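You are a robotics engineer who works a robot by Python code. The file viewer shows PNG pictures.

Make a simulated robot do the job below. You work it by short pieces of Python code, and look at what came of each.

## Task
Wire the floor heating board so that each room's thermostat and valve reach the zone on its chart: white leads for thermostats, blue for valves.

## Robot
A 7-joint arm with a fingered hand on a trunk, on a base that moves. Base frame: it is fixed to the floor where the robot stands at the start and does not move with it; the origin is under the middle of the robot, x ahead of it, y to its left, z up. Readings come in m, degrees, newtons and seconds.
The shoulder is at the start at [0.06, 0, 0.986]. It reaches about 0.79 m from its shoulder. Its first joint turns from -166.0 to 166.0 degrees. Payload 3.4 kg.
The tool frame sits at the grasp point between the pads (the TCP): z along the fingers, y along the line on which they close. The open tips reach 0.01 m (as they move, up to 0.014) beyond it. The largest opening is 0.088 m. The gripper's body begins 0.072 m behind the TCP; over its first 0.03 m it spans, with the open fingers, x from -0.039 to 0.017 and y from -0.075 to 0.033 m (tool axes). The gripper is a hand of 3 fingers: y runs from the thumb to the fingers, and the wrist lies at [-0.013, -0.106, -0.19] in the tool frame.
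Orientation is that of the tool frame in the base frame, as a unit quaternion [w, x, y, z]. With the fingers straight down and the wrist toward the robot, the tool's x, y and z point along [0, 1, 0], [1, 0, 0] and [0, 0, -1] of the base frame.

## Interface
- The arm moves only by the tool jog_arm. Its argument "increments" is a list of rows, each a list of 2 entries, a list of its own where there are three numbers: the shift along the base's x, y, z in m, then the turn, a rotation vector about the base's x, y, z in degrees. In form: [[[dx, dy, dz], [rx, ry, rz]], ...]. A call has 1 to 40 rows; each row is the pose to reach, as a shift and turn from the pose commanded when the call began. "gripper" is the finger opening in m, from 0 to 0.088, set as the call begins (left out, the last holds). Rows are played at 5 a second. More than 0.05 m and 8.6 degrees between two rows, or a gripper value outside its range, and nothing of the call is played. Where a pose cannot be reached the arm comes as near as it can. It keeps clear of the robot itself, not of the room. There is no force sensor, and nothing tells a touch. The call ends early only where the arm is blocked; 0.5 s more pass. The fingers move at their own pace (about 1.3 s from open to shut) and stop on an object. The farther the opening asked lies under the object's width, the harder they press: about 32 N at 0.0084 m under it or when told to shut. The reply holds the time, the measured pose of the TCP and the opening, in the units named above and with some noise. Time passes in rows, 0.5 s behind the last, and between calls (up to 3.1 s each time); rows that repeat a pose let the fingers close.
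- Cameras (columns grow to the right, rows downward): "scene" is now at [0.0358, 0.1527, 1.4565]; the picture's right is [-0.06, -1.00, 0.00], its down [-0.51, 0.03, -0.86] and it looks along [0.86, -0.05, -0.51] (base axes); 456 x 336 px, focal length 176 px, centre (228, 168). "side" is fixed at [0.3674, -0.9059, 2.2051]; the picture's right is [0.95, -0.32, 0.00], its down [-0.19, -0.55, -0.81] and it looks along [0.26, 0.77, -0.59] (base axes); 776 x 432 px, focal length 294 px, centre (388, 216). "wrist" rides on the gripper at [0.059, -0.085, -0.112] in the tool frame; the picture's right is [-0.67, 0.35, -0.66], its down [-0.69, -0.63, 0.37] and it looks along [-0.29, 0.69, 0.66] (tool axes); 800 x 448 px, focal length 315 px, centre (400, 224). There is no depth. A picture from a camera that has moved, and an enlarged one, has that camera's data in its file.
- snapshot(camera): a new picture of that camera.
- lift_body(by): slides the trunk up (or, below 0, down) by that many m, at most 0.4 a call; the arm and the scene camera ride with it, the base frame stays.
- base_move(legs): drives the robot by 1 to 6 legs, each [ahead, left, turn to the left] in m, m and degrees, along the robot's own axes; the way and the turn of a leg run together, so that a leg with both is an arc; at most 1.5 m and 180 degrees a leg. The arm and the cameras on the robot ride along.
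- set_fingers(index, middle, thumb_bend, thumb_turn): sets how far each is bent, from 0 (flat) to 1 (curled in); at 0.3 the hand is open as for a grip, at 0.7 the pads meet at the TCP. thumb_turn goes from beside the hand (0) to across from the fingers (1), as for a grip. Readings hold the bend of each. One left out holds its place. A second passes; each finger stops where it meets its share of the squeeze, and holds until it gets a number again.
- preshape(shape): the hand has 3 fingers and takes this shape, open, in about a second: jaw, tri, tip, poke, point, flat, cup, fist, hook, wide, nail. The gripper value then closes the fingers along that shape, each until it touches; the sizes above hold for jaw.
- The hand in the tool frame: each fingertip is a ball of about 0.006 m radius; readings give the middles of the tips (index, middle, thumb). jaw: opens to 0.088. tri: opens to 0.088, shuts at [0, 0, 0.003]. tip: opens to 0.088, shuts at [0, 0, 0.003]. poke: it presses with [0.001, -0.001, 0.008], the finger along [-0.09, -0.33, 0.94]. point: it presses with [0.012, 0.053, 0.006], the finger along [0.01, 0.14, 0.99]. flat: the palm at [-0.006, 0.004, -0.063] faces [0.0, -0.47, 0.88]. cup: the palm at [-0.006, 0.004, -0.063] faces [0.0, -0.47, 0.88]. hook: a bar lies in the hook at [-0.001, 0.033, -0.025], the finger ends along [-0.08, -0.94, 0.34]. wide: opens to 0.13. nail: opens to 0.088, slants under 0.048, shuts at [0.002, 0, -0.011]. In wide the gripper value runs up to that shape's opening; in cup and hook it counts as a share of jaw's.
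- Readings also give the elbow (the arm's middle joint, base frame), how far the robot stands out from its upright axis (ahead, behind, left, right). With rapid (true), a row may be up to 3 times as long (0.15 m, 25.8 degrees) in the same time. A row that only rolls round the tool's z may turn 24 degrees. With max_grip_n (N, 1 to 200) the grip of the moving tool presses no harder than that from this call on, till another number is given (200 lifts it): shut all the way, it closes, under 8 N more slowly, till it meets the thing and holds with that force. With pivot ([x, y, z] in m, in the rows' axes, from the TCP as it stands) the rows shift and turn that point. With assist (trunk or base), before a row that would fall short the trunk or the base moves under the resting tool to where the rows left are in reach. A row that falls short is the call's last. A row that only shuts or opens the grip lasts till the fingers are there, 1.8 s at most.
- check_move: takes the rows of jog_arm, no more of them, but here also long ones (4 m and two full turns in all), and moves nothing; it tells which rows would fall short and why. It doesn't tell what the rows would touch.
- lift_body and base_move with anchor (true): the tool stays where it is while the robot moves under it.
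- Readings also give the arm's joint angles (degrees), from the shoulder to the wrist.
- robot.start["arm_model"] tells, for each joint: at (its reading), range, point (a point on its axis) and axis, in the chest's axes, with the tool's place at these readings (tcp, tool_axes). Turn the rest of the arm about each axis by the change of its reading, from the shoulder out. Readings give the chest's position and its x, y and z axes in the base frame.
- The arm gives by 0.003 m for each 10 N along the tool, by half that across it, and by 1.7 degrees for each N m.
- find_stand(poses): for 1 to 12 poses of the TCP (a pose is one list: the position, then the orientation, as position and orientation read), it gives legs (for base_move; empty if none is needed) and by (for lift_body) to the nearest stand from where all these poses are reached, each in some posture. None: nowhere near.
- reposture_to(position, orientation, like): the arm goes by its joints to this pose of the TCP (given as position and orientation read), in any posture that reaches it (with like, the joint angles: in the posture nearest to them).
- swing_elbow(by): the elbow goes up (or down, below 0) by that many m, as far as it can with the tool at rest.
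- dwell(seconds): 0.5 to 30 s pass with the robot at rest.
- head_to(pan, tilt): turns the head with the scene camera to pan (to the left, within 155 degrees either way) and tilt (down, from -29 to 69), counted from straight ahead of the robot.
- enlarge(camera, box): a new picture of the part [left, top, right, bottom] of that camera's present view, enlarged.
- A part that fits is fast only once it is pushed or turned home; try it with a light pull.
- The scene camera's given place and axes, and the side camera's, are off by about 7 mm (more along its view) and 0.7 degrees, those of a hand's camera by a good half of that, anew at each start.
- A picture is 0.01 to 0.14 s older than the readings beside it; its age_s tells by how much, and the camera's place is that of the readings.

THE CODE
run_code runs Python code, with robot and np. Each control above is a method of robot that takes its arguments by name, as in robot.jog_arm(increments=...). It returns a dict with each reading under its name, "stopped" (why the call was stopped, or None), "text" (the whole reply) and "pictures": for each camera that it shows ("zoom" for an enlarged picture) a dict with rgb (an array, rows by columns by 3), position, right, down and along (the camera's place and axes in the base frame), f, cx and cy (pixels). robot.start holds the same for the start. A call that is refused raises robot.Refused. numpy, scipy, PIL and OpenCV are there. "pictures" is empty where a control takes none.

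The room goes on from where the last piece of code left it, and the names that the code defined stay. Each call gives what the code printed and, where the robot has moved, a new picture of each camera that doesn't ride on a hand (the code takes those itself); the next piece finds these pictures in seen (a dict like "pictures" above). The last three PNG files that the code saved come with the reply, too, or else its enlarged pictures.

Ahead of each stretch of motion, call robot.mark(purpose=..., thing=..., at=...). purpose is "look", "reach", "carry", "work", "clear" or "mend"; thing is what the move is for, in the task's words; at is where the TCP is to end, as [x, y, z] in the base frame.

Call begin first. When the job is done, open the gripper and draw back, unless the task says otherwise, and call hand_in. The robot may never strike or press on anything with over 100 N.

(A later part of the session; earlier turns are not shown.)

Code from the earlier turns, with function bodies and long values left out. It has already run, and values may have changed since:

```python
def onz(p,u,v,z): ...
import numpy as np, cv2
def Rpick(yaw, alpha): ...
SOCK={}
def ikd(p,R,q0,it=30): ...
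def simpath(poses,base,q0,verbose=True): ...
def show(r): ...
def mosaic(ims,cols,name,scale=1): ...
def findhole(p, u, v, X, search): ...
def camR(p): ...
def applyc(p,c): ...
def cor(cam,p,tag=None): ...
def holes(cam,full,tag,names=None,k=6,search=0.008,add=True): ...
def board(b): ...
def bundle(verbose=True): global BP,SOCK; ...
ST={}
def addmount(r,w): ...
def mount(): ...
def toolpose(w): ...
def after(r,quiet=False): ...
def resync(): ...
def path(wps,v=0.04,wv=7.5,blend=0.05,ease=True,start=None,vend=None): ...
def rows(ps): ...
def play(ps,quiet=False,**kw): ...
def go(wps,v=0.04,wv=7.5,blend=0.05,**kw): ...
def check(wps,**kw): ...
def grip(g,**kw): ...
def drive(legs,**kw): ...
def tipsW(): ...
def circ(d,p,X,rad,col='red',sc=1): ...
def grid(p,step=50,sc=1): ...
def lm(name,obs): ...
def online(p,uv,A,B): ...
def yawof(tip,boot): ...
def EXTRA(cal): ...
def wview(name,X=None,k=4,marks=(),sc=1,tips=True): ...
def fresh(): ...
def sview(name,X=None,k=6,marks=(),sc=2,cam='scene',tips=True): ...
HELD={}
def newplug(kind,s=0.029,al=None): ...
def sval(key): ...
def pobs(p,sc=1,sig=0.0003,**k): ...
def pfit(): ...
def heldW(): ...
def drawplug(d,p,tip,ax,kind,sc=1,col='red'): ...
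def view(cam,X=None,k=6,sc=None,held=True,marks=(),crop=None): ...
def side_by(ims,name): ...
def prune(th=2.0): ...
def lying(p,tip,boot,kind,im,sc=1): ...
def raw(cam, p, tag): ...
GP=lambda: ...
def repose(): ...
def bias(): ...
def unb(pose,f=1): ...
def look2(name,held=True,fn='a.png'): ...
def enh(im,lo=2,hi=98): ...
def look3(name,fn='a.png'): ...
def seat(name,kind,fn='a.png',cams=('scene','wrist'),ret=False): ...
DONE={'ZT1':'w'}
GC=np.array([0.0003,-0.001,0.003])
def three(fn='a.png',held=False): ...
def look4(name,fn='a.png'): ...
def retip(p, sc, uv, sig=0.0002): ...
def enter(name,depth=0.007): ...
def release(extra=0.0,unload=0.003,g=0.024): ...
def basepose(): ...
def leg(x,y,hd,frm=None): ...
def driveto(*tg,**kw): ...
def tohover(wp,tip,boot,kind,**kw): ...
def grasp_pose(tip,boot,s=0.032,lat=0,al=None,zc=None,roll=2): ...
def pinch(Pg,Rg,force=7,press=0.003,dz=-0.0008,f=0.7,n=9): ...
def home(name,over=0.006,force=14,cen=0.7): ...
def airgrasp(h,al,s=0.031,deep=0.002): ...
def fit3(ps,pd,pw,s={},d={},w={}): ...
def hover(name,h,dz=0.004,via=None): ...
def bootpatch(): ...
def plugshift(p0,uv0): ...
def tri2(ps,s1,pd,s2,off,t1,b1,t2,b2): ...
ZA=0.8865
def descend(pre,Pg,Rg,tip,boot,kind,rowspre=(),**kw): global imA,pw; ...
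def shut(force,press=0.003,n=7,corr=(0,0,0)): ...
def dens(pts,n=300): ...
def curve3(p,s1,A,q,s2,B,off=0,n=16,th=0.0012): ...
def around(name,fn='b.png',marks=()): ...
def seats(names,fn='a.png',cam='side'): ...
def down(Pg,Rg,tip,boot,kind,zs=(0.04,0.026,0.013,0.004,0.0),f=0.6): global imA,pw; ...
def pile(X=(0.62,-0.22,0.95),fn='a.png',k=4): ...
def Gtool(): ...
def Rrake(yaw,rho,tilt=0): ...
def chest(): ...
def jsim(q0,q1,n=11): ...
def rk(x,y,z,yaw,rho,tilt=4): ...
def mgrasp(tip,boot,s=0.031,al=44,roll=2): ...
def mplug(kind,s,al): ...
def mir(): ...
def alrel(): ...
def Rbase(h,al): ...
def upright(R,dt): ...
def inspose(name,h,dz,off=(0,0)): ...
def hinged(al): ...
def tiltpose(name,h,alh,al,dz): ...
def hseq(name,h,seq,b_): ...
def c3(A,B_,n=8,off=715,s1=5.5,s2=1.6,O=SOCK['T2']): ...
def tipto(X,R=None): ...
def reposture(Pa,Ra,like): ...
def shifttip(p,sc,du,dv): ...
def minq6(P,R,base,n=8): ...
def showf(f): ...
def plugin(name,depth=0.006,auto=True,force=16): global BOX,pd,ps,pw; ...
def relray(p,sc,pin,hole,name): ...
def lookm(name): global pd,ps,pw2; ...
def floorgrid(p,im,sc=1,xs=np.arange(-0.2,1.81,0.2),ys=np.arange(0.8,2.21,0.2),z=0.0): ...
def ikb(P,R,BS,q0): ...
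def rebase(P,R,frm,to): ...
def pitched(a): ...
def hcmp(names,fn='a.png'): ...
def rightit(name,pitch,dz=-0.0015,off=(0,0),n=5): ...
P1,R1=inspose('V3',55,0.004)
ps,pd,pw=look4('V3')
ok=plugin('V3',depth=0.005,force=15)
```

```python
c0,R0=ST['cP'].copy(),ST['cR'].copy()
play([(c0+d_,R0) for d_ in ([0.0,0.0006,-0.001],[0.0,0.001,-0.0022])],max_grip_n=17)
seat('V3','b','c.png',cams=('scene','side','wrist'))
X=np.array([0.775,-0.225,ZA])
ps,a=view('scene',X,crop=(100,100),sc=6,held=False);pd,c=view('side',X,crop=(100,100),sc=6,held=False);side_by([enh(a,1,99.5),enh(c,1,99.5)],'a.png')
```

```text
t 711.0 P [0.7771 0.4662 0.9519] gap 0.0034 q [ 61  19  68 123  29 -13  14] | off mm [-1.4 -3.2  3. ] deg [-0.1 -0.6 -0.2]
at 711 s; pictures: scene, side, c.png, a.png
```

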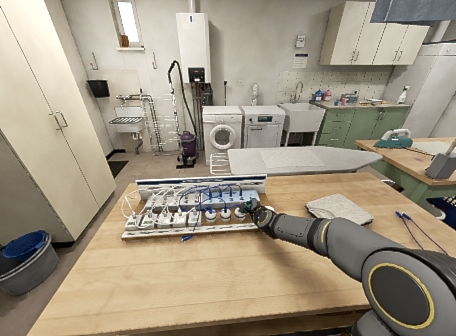

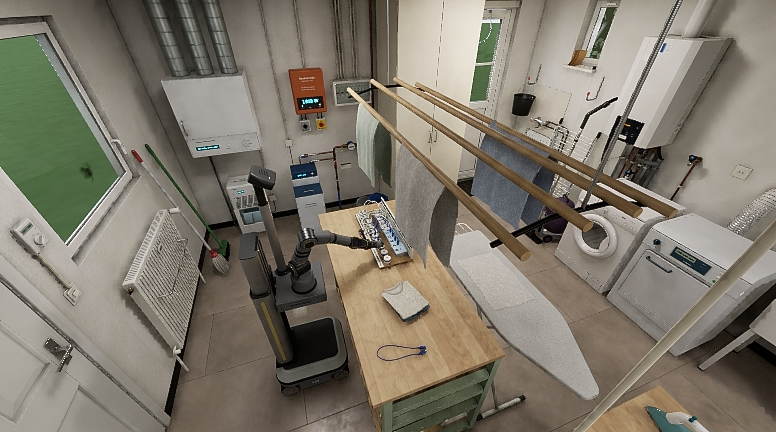

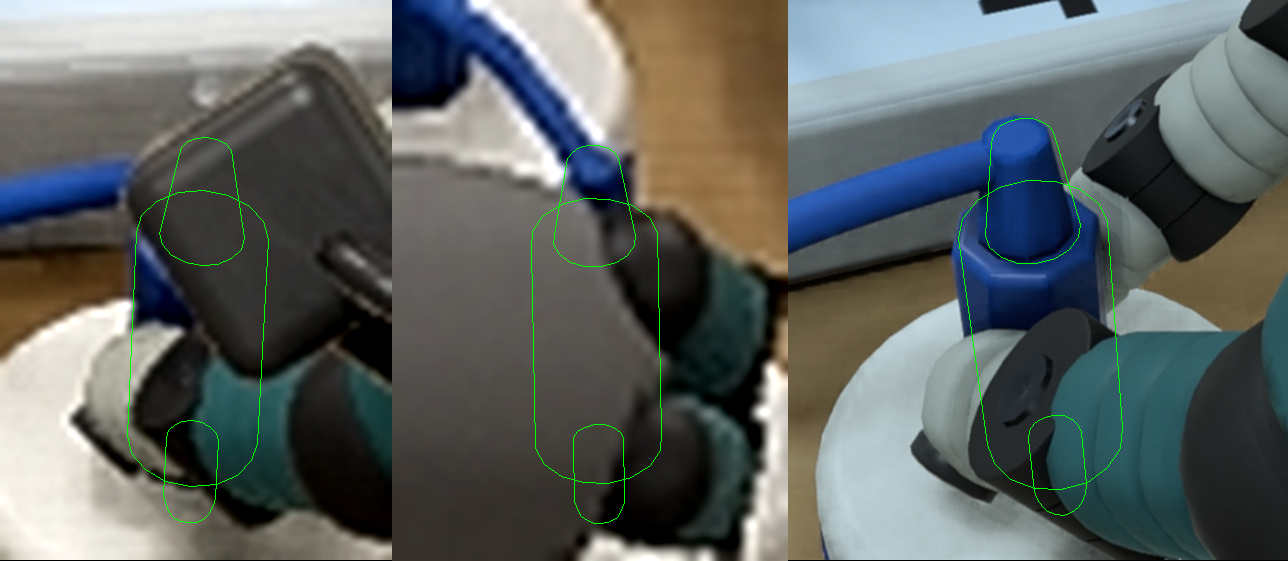

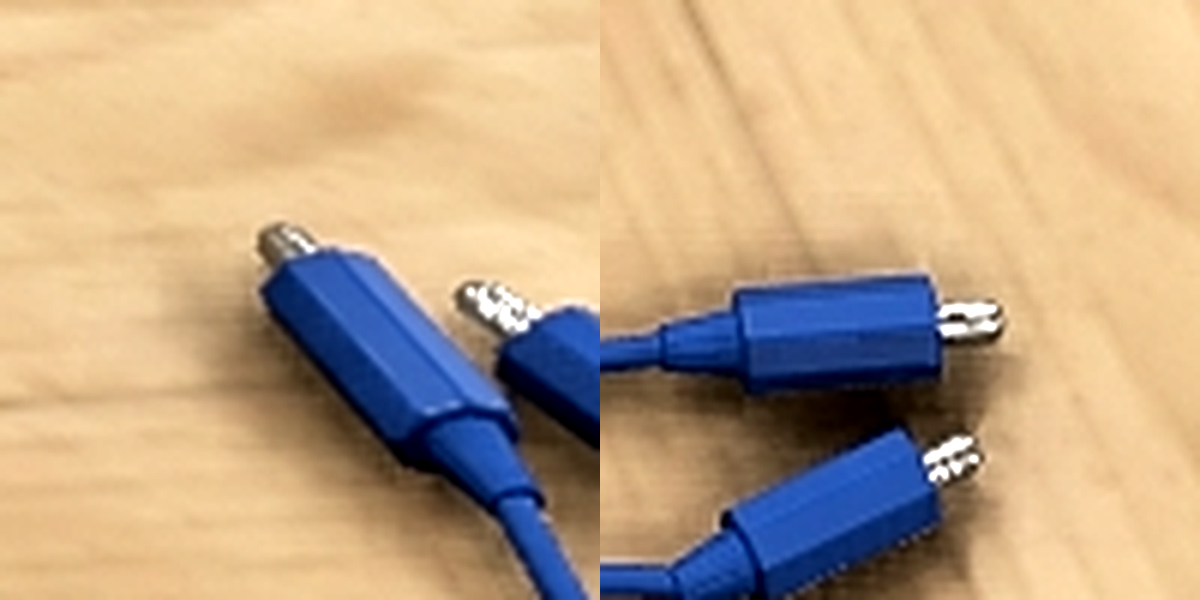

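```python
DONE['V3']='b'
tip=onz(pd,384/6,453/6,ZA);boot=onz(pd,72/6,583/6,ZA);print(tip,boot,yawof(tip,boot),np.linalg.norm(tip-boot))
t6=onz(pd,405/6,320/6,ZA);b6=onz(pd,62/6,350/6,ZA);print(t6,b6,yawof(t6,b6))
Pg,Rg=grasp_pose(tip,boot,s=0.028,al=43)
STAND=(0.20,-0.29,-1.0);b0=basepose()
Ph,Rh=rebase(Pg+[-0.04,0,0.17],Rg,STAND,b0);print(Ph)
HELD.clear();pre,back=release(unload=0.004)
wp=[back,(back[0]+[-0.02,-0.02,0.05],back[1]),(np.array([0.73,0.42,1.07]),Rpick(-70,0)),(Ph,Rh)]
ch=np.array(ST['r']['chest position']);B=(ch[0],ch[1],ch[2],b0[2])
simpath([('w%d'%i,*w) for i,w in enumerate(wp)]+[('g',*rebase(Pg,Rg,STAND,b0))],B,ST['r']['joint angles'])
ps_=pre+path(wp,start=pre[-1],blend=0.03);r=robot.check_move(increments=rows(ps_[:40]));print(len(ps_),r['text'][:100])
```

```text
[ 0.7762 -0.2473  0.8865] [ 0.7309 -0.2505  0.8865] 3.977690996815739 0.0454069145900391
[ 0.7865 -0.2315  0.8865] [ 0.7423 -0.221   0.8865] -13.408281969227659
[0.7178 0.4413 1.0589]
  w0         [ 90  13  94 124  25  -3  20] err 0.000 elbow [0.31 0.34 1.24]
  w1         [131  14 131 123  20   8  26] err 0.000 elbow [0.26 0.35 1.24]
  w2         [ 73  15  82  89  -5  52 -16] err 0.000 elbow [0.32 0.34 1.24]
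  w3         [ 85  52 108 105 -19  46 -93] err 0.000 elbow [0.32 0.2  1.16]
  g          [  72   64   84  110  -28   27 -103] err 0.000 elbow [0.37 0.18 1.1 ]
27 every row is in reach
fingertips at the last pose, as now bent (base frame): [[0.717, 0.45, 1.054],
at 711 s; pictures: scene, side
```

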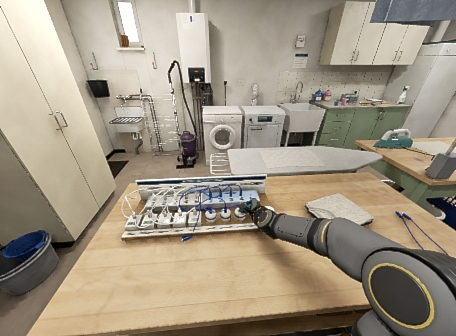

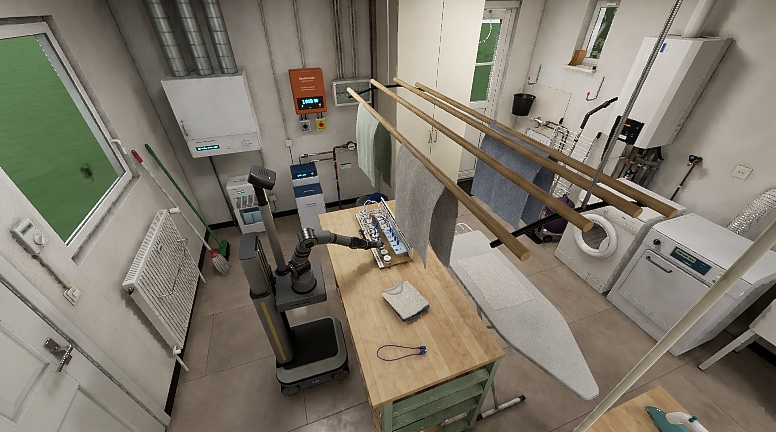

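```python
robot.mark(purpose='clear',thing='blue lead',at=back[0].tolist())
robot.mark(purpose='reach',thing='blue lead',at=Pg.tolist())
play(ps_,gripper=0.021,max_grip_n=9)
hcmp(['V2','V3','ZV3','ZV4'],'c.png');seats(['V2','V3','ZV3','ZV4'],'b.png','side')
```

```text
t 717.5 P [0.7144 0.44   1.0574] gap 0.0196 q [ 86  50 107 105 -15  45 -95] | off mm [-3.4 -1.3 -1.6] deg [-0.1  0.1 -0.2]
at 718 s; pictures: scene, side, c.png, b.png
```

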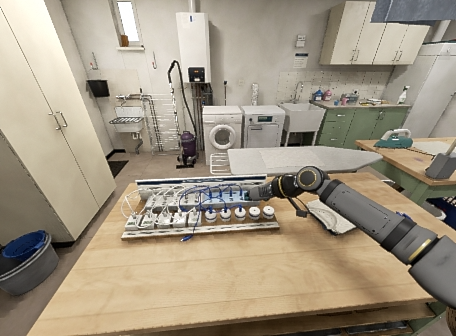

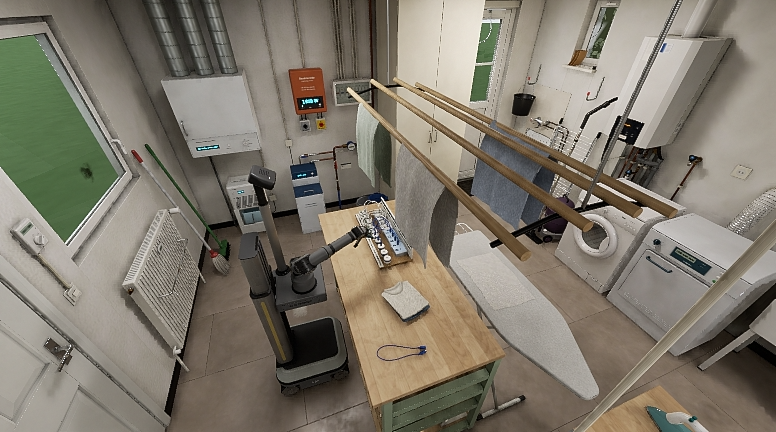

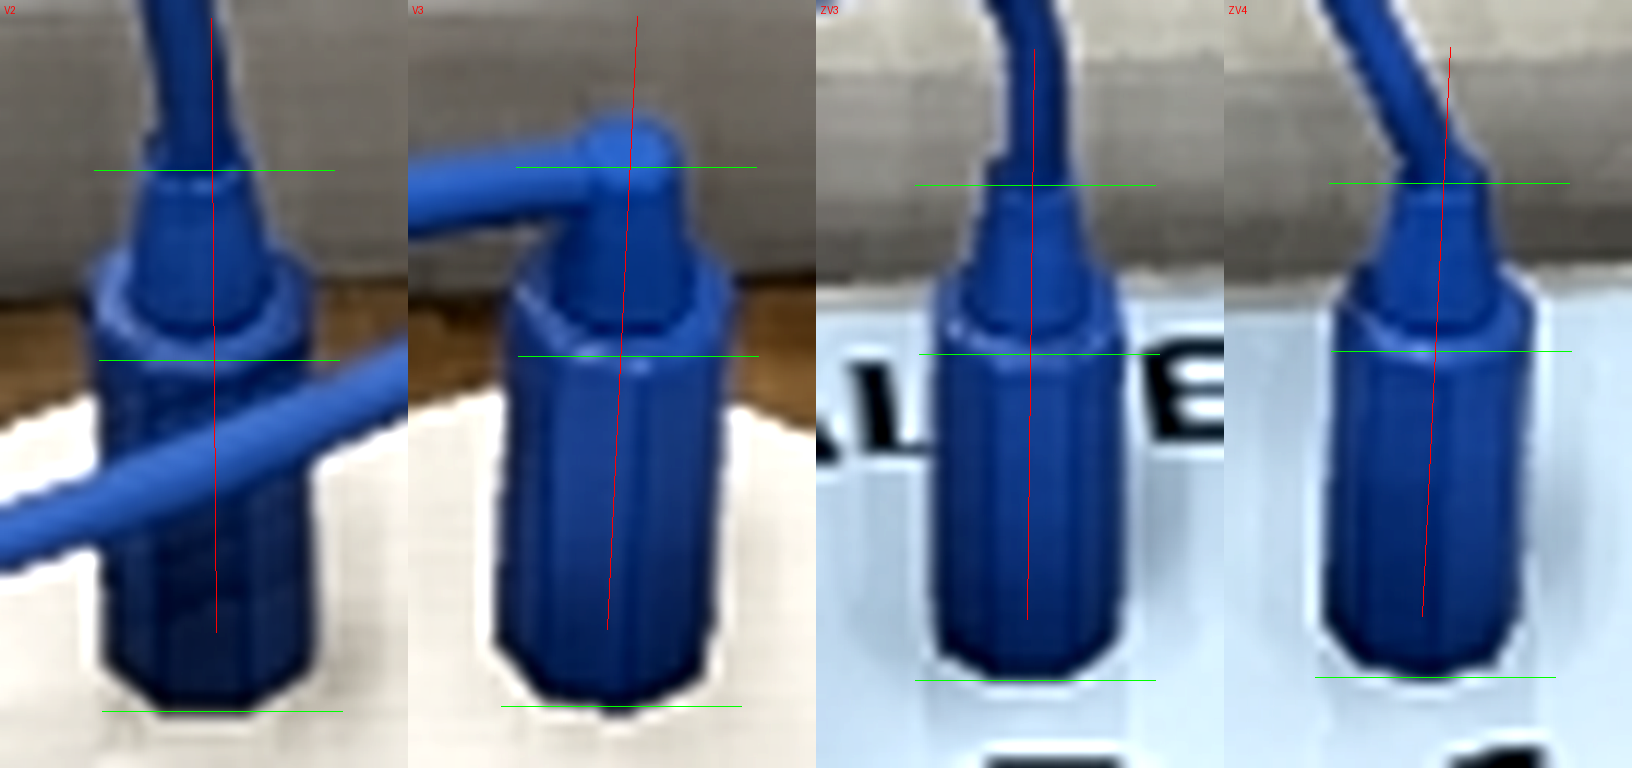

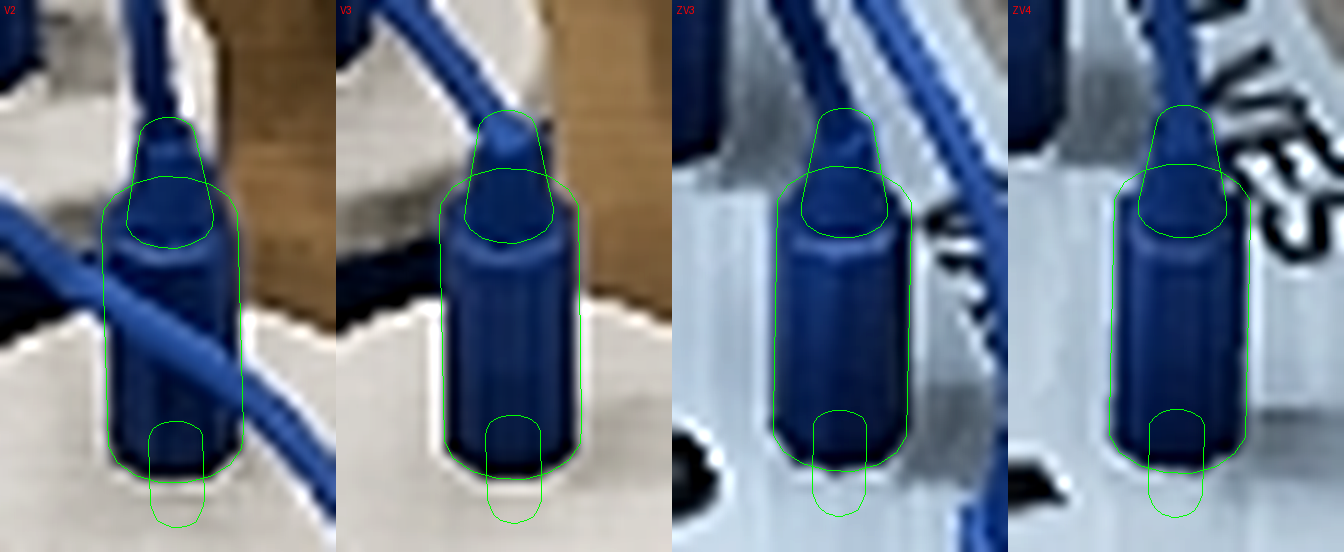

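```python
driveto(STAND)
wp=[(Pg+[0,0,0.045],Rg)];check(wp+[(Pg,Rg)])
pw=tohover(wp,tip,boot,'b')
X=(tip+boot)/2
ps,a=view('scene',X,crop=(120,120),sc=5,held=False);pd,c=view('side',X,crop=(100,100),sc=6,held=False)
a=enh(a,1,99.5);c=enh(c,1,99.5);lying(ps,tip,boot,'b',a,5);lying(pd,tip,boot,'b',c,6);side_by([a,c],'b.png')
```

```text
t 721.5 P [ 0.7039 -0.2522  1.0577] gap 0.0196 q [ 86  50 107 105 -15  45 -95]
base [ 0.2013 -0.2942 -0.8339]
every row is in reach
fingertips at the last pose, as now bent (base frame): [[0.746, -0.233, 0.885], [0.723, -0.257, 0.922], [0.746, -0.267, 0.884]]
t 722.9 P [ 0.743  -0.2498  0.9339] gap 0.0196 q [  74   58   88  109  -22   31 -102] | off mm [-3.4 -1.3 -0.1] deg [0.1 0.2 0.1]
[[0.0007, 0.0172, 0.004], [-0.0081, -0.0043, -0.0395], [0.0019, -0.0168, 0.0028]]
at 723 s; pictures: scene, side, a.png, b.png
```

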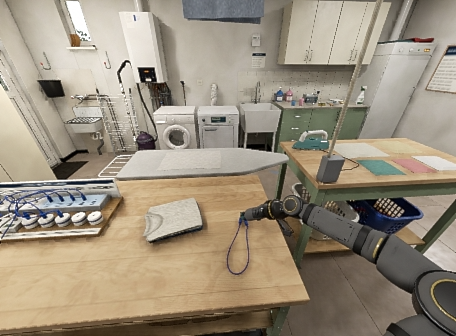

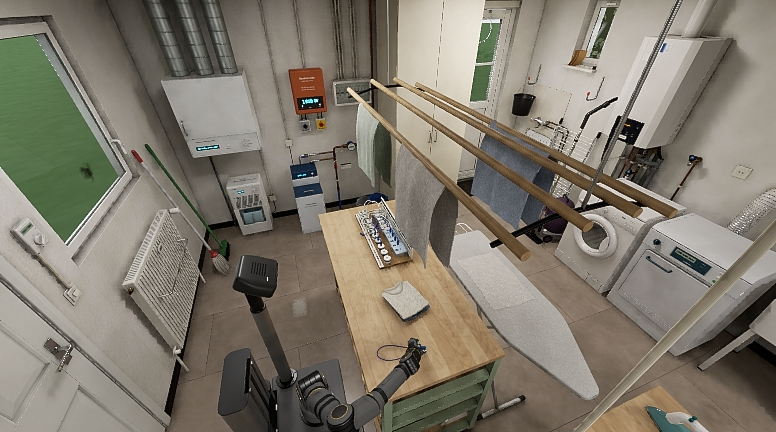

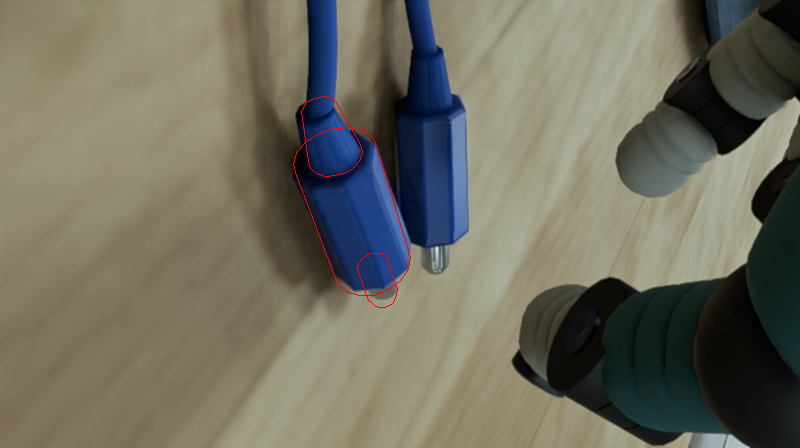

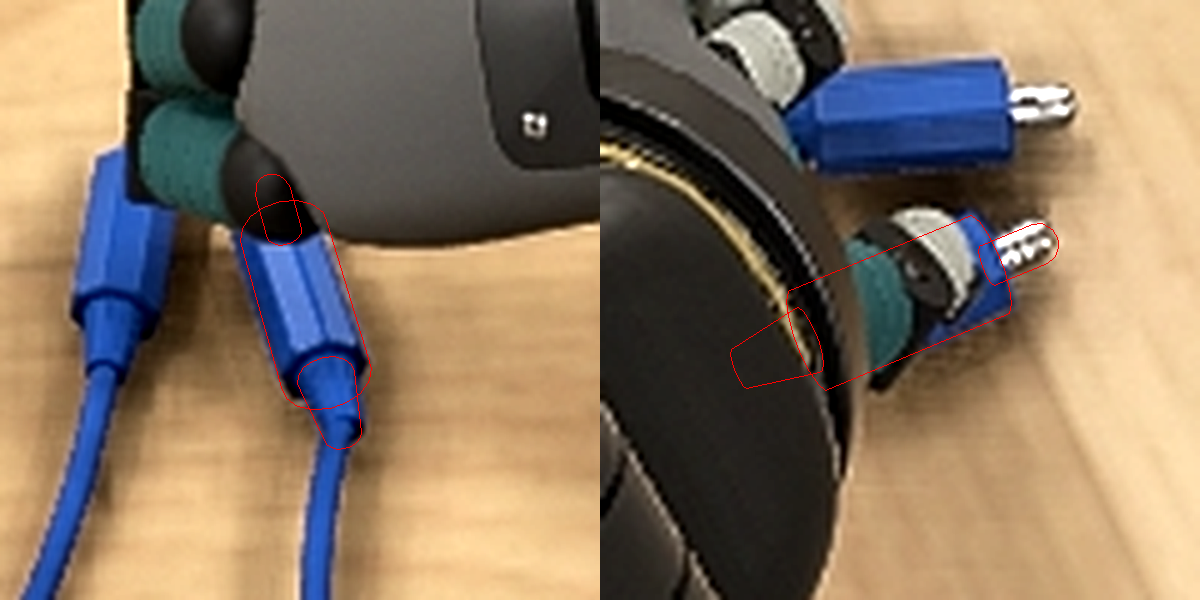

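```python
e=down(Pg+[0.0008,-0.0012,0],Rg,tip,boot,'b',zs=(0.03,0.016,0.005,0.0),f=0.8)
DRAG=(np.array([0.63,-0.23,1.07]),Rpick(-85,35))
lift=[(Pg+[-0.01,-0.003,0.05],Rg),(np.array([0.69,-0.25,1.02]),Rpick(-35,40)),DRAG]
ch=np.array(ST['r']['chest position']);b0=basepose();B=(ch[0],ch[1],ch[2],b0[2])
q,_=simpath([('w%d'%i,*w) for i,w in enumerate(lift)],B,ST['r']['joint angles']);check(lift)
newplug('b',0.028,43);HELD['tip']=GC+HELD['d']*0.028;P1,R1=inspose('ZV5',52,0.025);HELD.clear()
B2=(0.16,0.40,0.985,-1.0)
carry=[(np.array([0.63,0.65,1.11]),Rpick(-80,20)),(np.array([0.76,0.58,1.14]),Rpick(-110,-25)),(P1+[-0.008,0.03,0.06],R1),(P1,R1),(P1-[0,0,0.04],R1)]
simpath([('c%d'%i,*w) for i,w in enumerate(carry)],B2,q)
```

```text
t 724.3 P [ 0.7473 -0.2488  0.8883] gap 0.0196 q [  71   62   82  110  -25   26 -105] | off mm [-2.7 -0.2  0.5] deg [-0.2 -0.1 -0.1]
[ 0.7483 -0.2314  0.8854] [ 0.7502 -0.2656  0.8863] err [ 0.1  0.8 -0.7]
  w0         [  76   58   90  110  -22   31 -102] err 0.000 elbow [ 0.34 -0.5   1.12]
  w1         [125  19 138 123 -21  19 -45] err 0.000 elbow [ 0.24 -0.36  1.24]
  w2         [ 90  17 132 110 -63  74  37] err 0.000 elbow [ 0.29 -0.35  1.24]
every row is in reach
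fingertips at the last pose, as now bent (base frame): [[0.645, -0.233, 1.066], [0.622, -0.216, 1.106], [0.611, -0.235, 1.068]]
  c0         [ 92 -27 115  68  -5  69  15] err 0.000 elbow [0.26 0.53 1.21]
  c1         [124 -35 110  57  42  63  28] err 0.000 elbow [0.34 0.51 1.19]
  c2         [145 -49 113  67  83  43  13] err 0.000 elbow [0.41 0.49 1.14]
  c3         [148 -56 113  70  97  43   1] err 0.000 elbow [0.43 0.48 1.12]
  c4         [147 -61 112  73 107  42  -6] err 0.000 elbow [0.44 0.5  1.1 ]
at 724 s; pictures: scene, side, a.png
```

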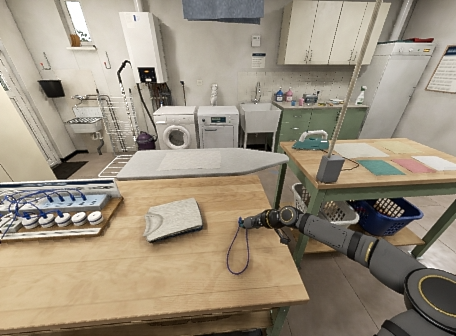

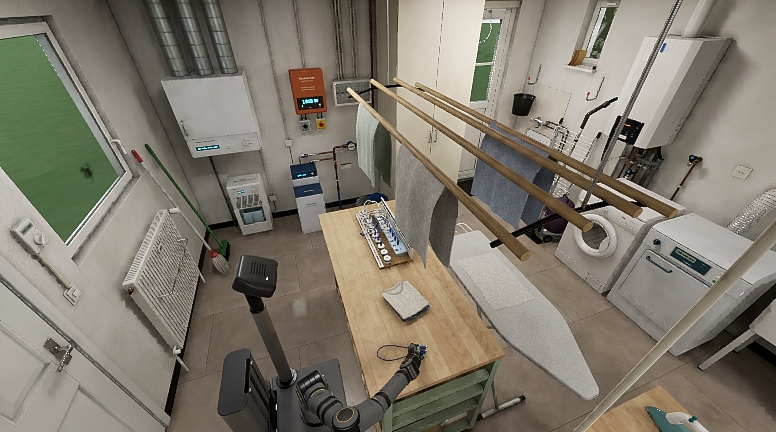

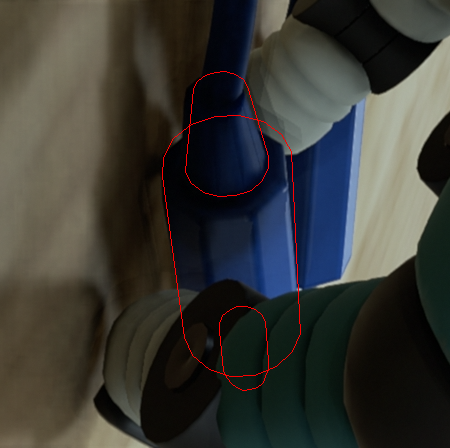

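```python
ok=shut(9,press=0.002,corr=(0,-0.0005,0))
if ok:
    newplug('b',0.027,43)
    c0,R0=ST['cP'].copy(),ST['cR'].copy()
    DRAG=(np.array([0.635,-0.21,1.09]),Rpick(-80,35))
    lift=[(c0+[-0.008,-0.002,0.05],R0),(np.array([0.695,-0.24,1.04]),Rpick(-35,40)),DRAG]
    ps_=path(lift,v=0.03,wv=7,blend=0.03);r=robot.check_move(increments=rows(ps_[:40]));print(len(ps_),r['text'][:100])
    if 'every row' in r['text']:
        robot.mark(purpose='carry',thing='blue lead',at=(SOCK['ZV5']+[0,0,0.05]).tolist());play(ps_)
        ft=np.array(ST['r']['fingertips']);print('gap',np.linalg.norm(ft[0]-ft[2]))
        pile((0.63,-0.2,0.97),'b.png',3.5);three('c.png',held=True)
```

```text
t 726.3 P [ 0.7467 -0.2494  0.8881] gap 0.0063 q [  72   63   82  110  -25   25 -105] | off mm [-3.2 -0.3  2.3] deg [ 0.1 -0.4  0. ]
[[-0.0008, 0.0094, 0.0048], [-0.0075, -0.0028, -0.0461], [-0.0009, -0.0102, 0.0018]] [ 0.7499 -0.2396  0.8855] [ 0.7493 -0.2594  0.887 ] gap 0.0198
15 every row is in reach
fingertips at the last pose, as now bent (base frame): [[0.643, -0.213, 1.086]
t 730.4 P [ 0.6326 -0.2114  1.0903] gap 0.0050 q [106  13 145 106 -56  70  29] | off mm [-2.4 -1.4  0.3] deg [-0.3  0.1  0.1]
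gap 0.020918173916477507
at 730 s; pictures: scene, side, a.png, b.png, c.png
```

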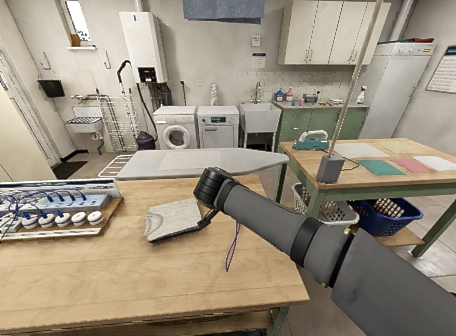

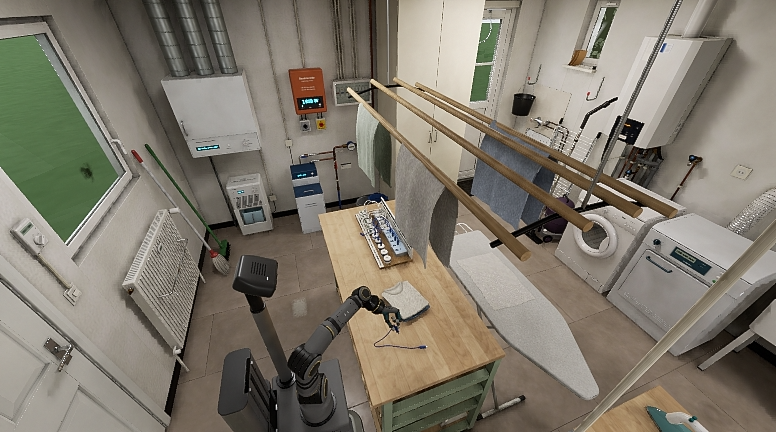

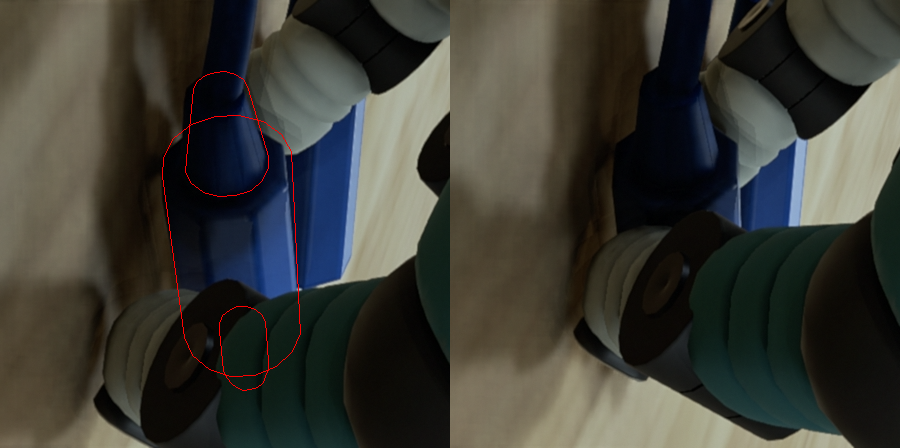

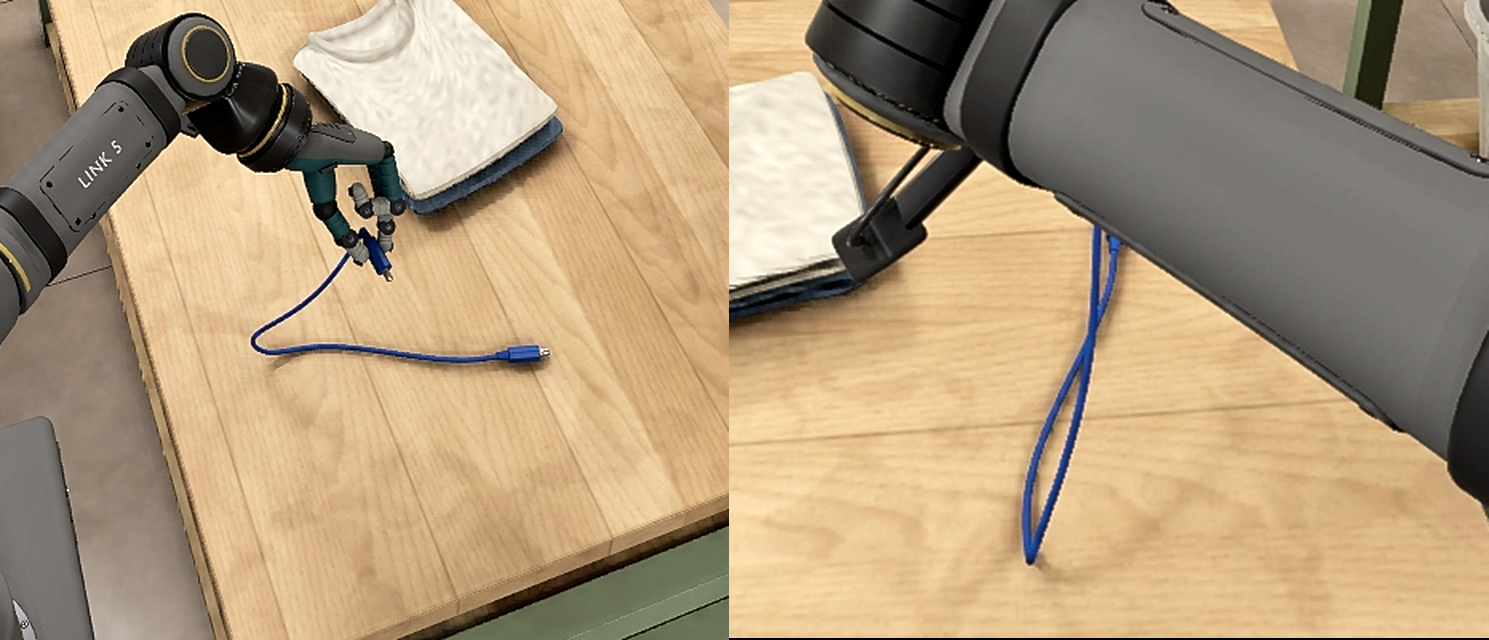

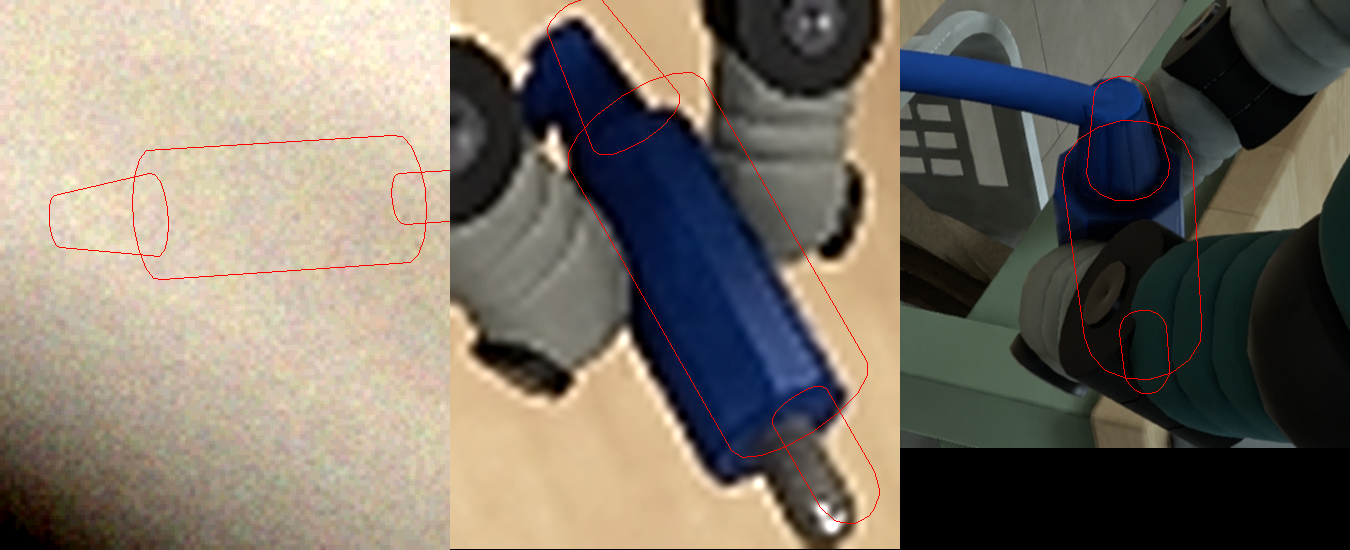

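```python
driveto((0.135,0.02,-1.0),(0.16,0.40,-1.0))
ft=np.array(ST['r']['fingertips']);print('gap',np.linalg.norm(ft[0]-ft[2]))
psb,pdb=pile((0.66,0.25,0.93),'b.png',3)
```

```text
t 734.6 P [0.5929 0.4872 1.0895] gap 0.0058 q [106  13 145 106 -56  70  29]
base [ 0.1604  0.4053 -0.8074]
gap 0.02116931741932177
at 735 s; pictures: scene, side, b.png
```

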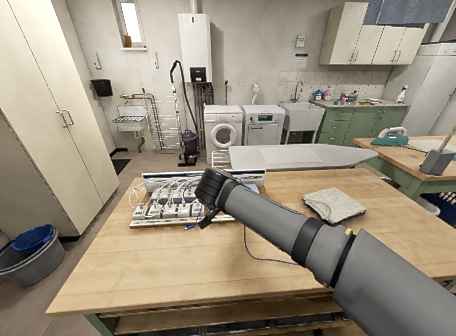

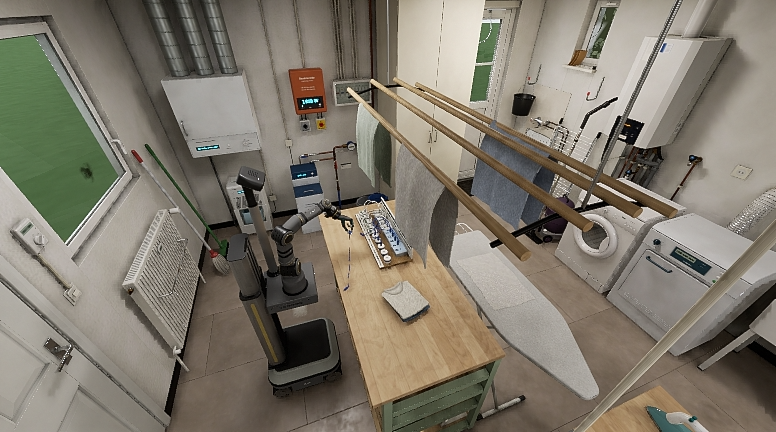

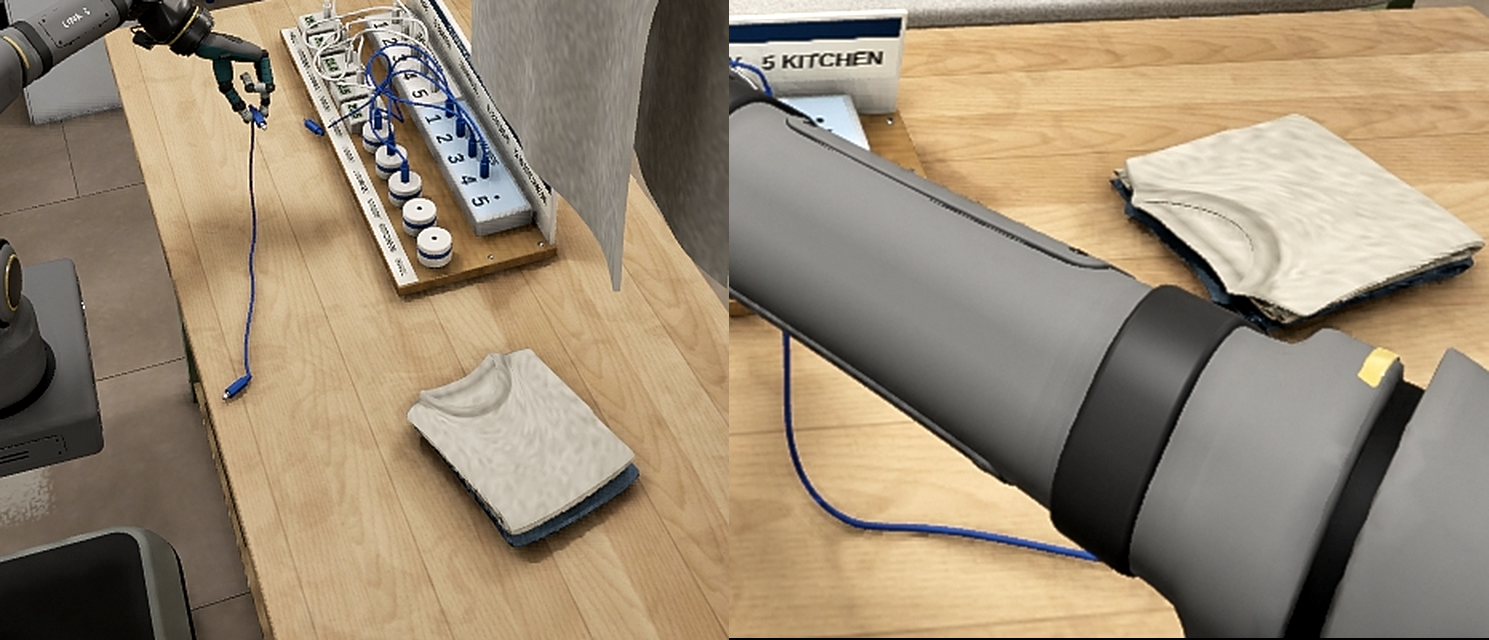

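```python
driveto((0.18,0.52,-1.0))
P1,R1=inspose('ZV5',48,0.025)
carry=[(np.array([0.69,0.70,1.16]),Rpick(-85,20)),(np.array([0.79,0.60,1.14]),Rpick(-112,-22)),(P1+[-0.008,0.035,0.065],R1),(P1,R1)]
ch=np.array(ST['r']['chest position']);b0=basepose();B=(ch[0],ch[1],ch[2],b0[2])
simpath([('c%d'%i,*w) for i,w in enumerate(carry)],B,ST['r']['joint angles'])
ps_=path(carry,v=0.03,wv=6.5,blend=0.04);r=robot.check_move(increments=rows(ps_[:40]));print(len(ps_),r['text'][:300])
if 'every row' in r['text']:
    play(ps_)
    ft=np.array(ST['r']['fingertips']);print('gap',np.linalg.norm(ft[0]-ft[2]))
    pile((0.74,0.47,0.95),'b.png',4);ps,pd,pw=three('c.png',held=True)
```

```text
t 736.1 P [0.6106 0.6026 1.0893] gap 0.0058 q [106  13 145 106 -56  70  29]
base [ 0.1797  0.5212 -0.9339]
  c0         [111 -28 119  53   1  77   6] err 0.000 elbow [0.32 0.64 1.21]
  c1         [135 -34 110  57  45  66  17] err 0.000 elbow [0.37 0.6  1.19]
  c2         [156 -49 110  69  90  50   4] err 0.000 elbow [0.44 0.57 1.15]
  c3         [160 -58 110  70 104  51  -6] err 0.000 elbow [0.47 0.56 1.11]
23 every row is in reach
fingertips at the last pose, as now bent (base frame): [[0.894, 0.4, 0.983], [0.857, 0.375, 1.012], [0.877, 0.412, 0.982]]
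t 742.1 P [0.8863 0.4039 0.9845] gap 0.0051 q [163 -55 116  70 100  48  -8] | off mm [ 0.5 -0.2 -0.8] deg [0.2 0.1 0. ]
gap 0.02116931741932177
at 742 s; pictures: scene, side, b.png, c.png
```

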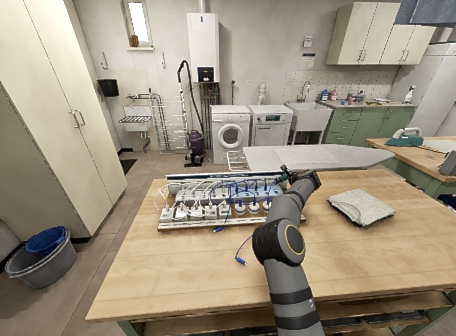

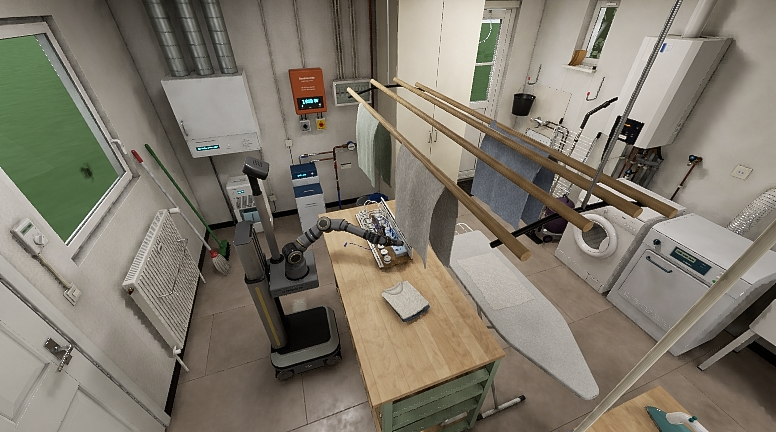

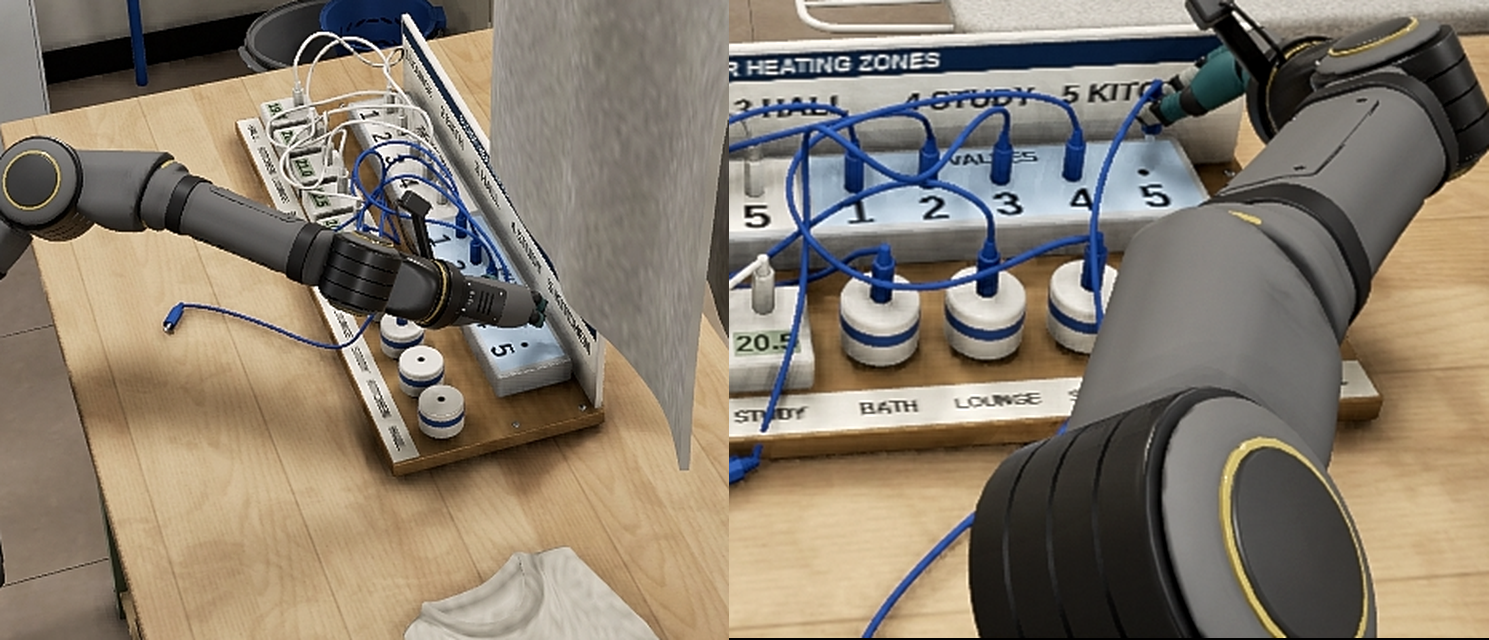

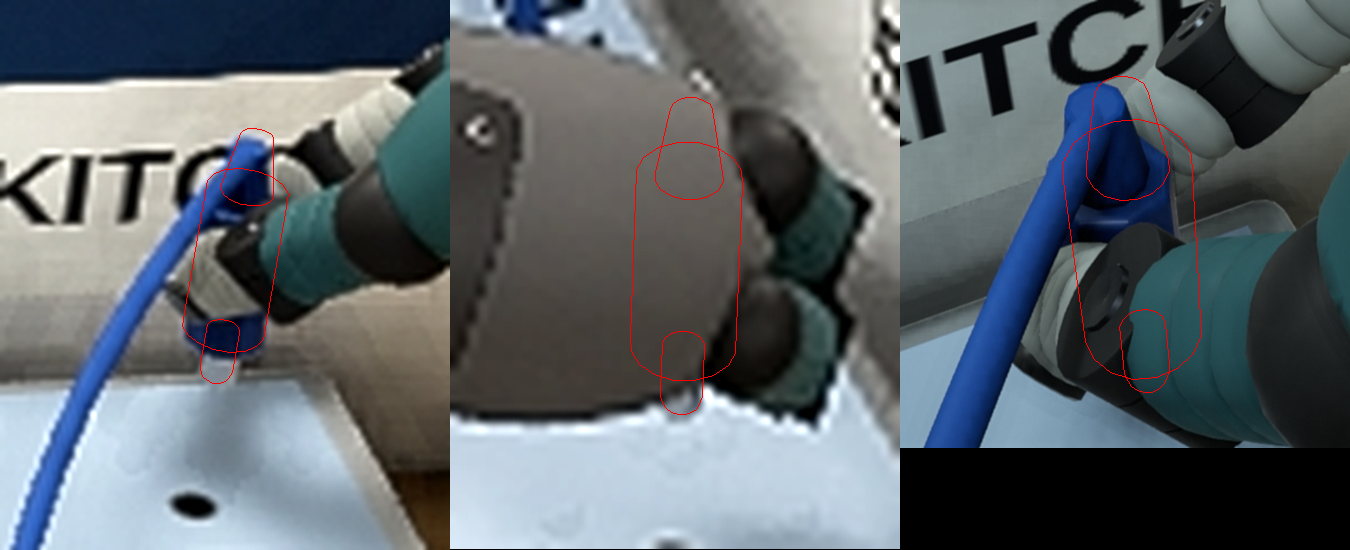

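```python
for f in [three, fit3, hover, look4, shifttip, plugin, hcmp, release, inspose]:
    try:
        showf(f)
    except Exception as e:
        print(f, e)
ps,pd,pw=three(held=True)
print(alrel(), heldW())
```

```text
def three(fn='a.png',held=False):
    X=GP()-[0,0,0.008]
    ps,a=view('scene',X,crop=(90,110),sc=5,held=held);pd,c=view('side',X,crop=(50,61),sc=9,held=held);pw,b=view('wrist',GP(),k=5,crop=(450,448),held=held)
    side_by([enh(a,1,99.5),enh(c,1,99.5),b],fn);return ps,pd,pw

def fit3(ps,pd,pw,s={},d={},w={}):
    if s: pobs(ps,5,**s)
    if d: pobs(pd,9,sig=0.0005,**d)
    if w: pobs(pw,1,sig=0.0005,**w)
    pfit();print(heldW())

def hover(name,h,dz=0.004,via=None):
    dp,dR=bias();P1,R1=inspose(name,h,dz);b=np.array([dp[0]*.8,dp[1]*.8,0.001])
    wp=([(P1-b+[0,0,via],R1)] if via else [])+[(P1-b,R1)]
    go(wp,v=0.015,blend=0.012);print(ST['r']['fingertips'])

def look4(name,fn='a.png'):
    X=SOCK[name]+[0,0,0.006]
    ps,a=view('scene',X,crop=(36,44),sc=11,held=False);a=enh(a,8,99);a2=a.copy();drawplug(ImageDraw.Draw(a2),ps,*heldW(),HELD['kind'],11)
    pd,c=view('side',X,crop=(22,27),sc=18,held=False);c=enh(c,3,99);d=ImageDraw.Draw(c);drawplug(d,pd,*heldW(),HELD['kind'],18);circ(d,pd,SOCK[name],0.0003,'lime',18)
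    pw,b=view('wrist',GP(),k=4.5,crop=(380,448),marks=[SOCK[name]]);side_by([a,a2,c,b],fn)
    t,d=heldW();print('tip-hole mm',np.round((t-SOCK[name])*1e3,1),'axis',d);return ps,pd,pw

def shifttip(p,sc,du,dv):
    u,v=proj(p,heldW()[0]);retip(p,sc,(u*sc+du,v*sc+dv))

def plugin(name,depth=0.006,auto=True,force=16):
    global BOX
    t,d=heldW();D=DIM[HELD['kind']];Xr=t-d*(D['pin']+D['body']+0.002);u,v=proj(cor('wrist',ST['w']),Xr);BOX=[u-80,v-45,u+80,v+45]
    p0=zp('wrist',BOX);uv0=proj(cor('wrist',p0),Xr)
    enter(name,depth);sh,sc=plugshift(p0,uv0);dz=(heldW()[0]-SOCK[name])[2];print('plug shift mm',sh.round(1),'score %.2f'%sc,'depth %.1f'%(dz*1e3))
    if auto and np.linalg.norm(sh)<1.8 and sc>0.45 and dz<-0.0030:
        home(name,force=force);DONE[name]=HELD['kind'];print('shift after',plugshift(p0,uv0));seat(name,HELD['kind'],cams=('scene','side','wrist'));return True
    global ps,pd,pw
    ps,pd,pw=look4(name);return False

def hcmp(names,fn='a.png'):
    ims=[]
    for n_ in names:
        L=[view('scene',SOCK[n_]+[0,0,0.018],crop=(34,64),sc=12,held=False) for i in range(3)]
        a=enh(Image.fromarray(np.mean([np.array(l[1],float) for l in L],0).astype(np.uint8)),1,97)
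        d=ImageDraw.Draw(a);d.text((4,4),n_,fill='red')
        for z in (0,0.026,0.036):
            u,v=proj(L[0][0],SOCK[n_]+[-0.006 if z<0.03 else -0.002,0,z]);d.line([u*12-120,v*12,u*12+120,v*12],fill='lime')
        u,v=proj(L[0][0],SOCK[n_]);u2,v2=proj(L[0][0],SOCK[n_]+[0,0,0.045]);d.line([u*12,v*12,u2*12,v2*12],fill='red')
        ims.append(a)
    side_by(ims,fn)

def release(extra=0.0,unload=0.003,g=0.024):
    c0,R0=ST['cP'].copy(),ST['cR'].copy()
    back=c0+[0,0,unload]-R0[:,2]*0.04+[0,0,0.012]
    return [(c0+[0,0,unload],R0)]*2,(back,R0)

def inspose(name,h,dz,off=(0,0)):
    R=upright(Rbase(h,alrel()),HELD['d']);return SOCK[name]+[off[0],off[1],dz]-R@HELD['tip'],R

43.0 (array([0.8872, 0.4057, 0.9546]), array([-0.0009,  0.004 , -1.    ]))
at 742 s; pictures: a.png
```

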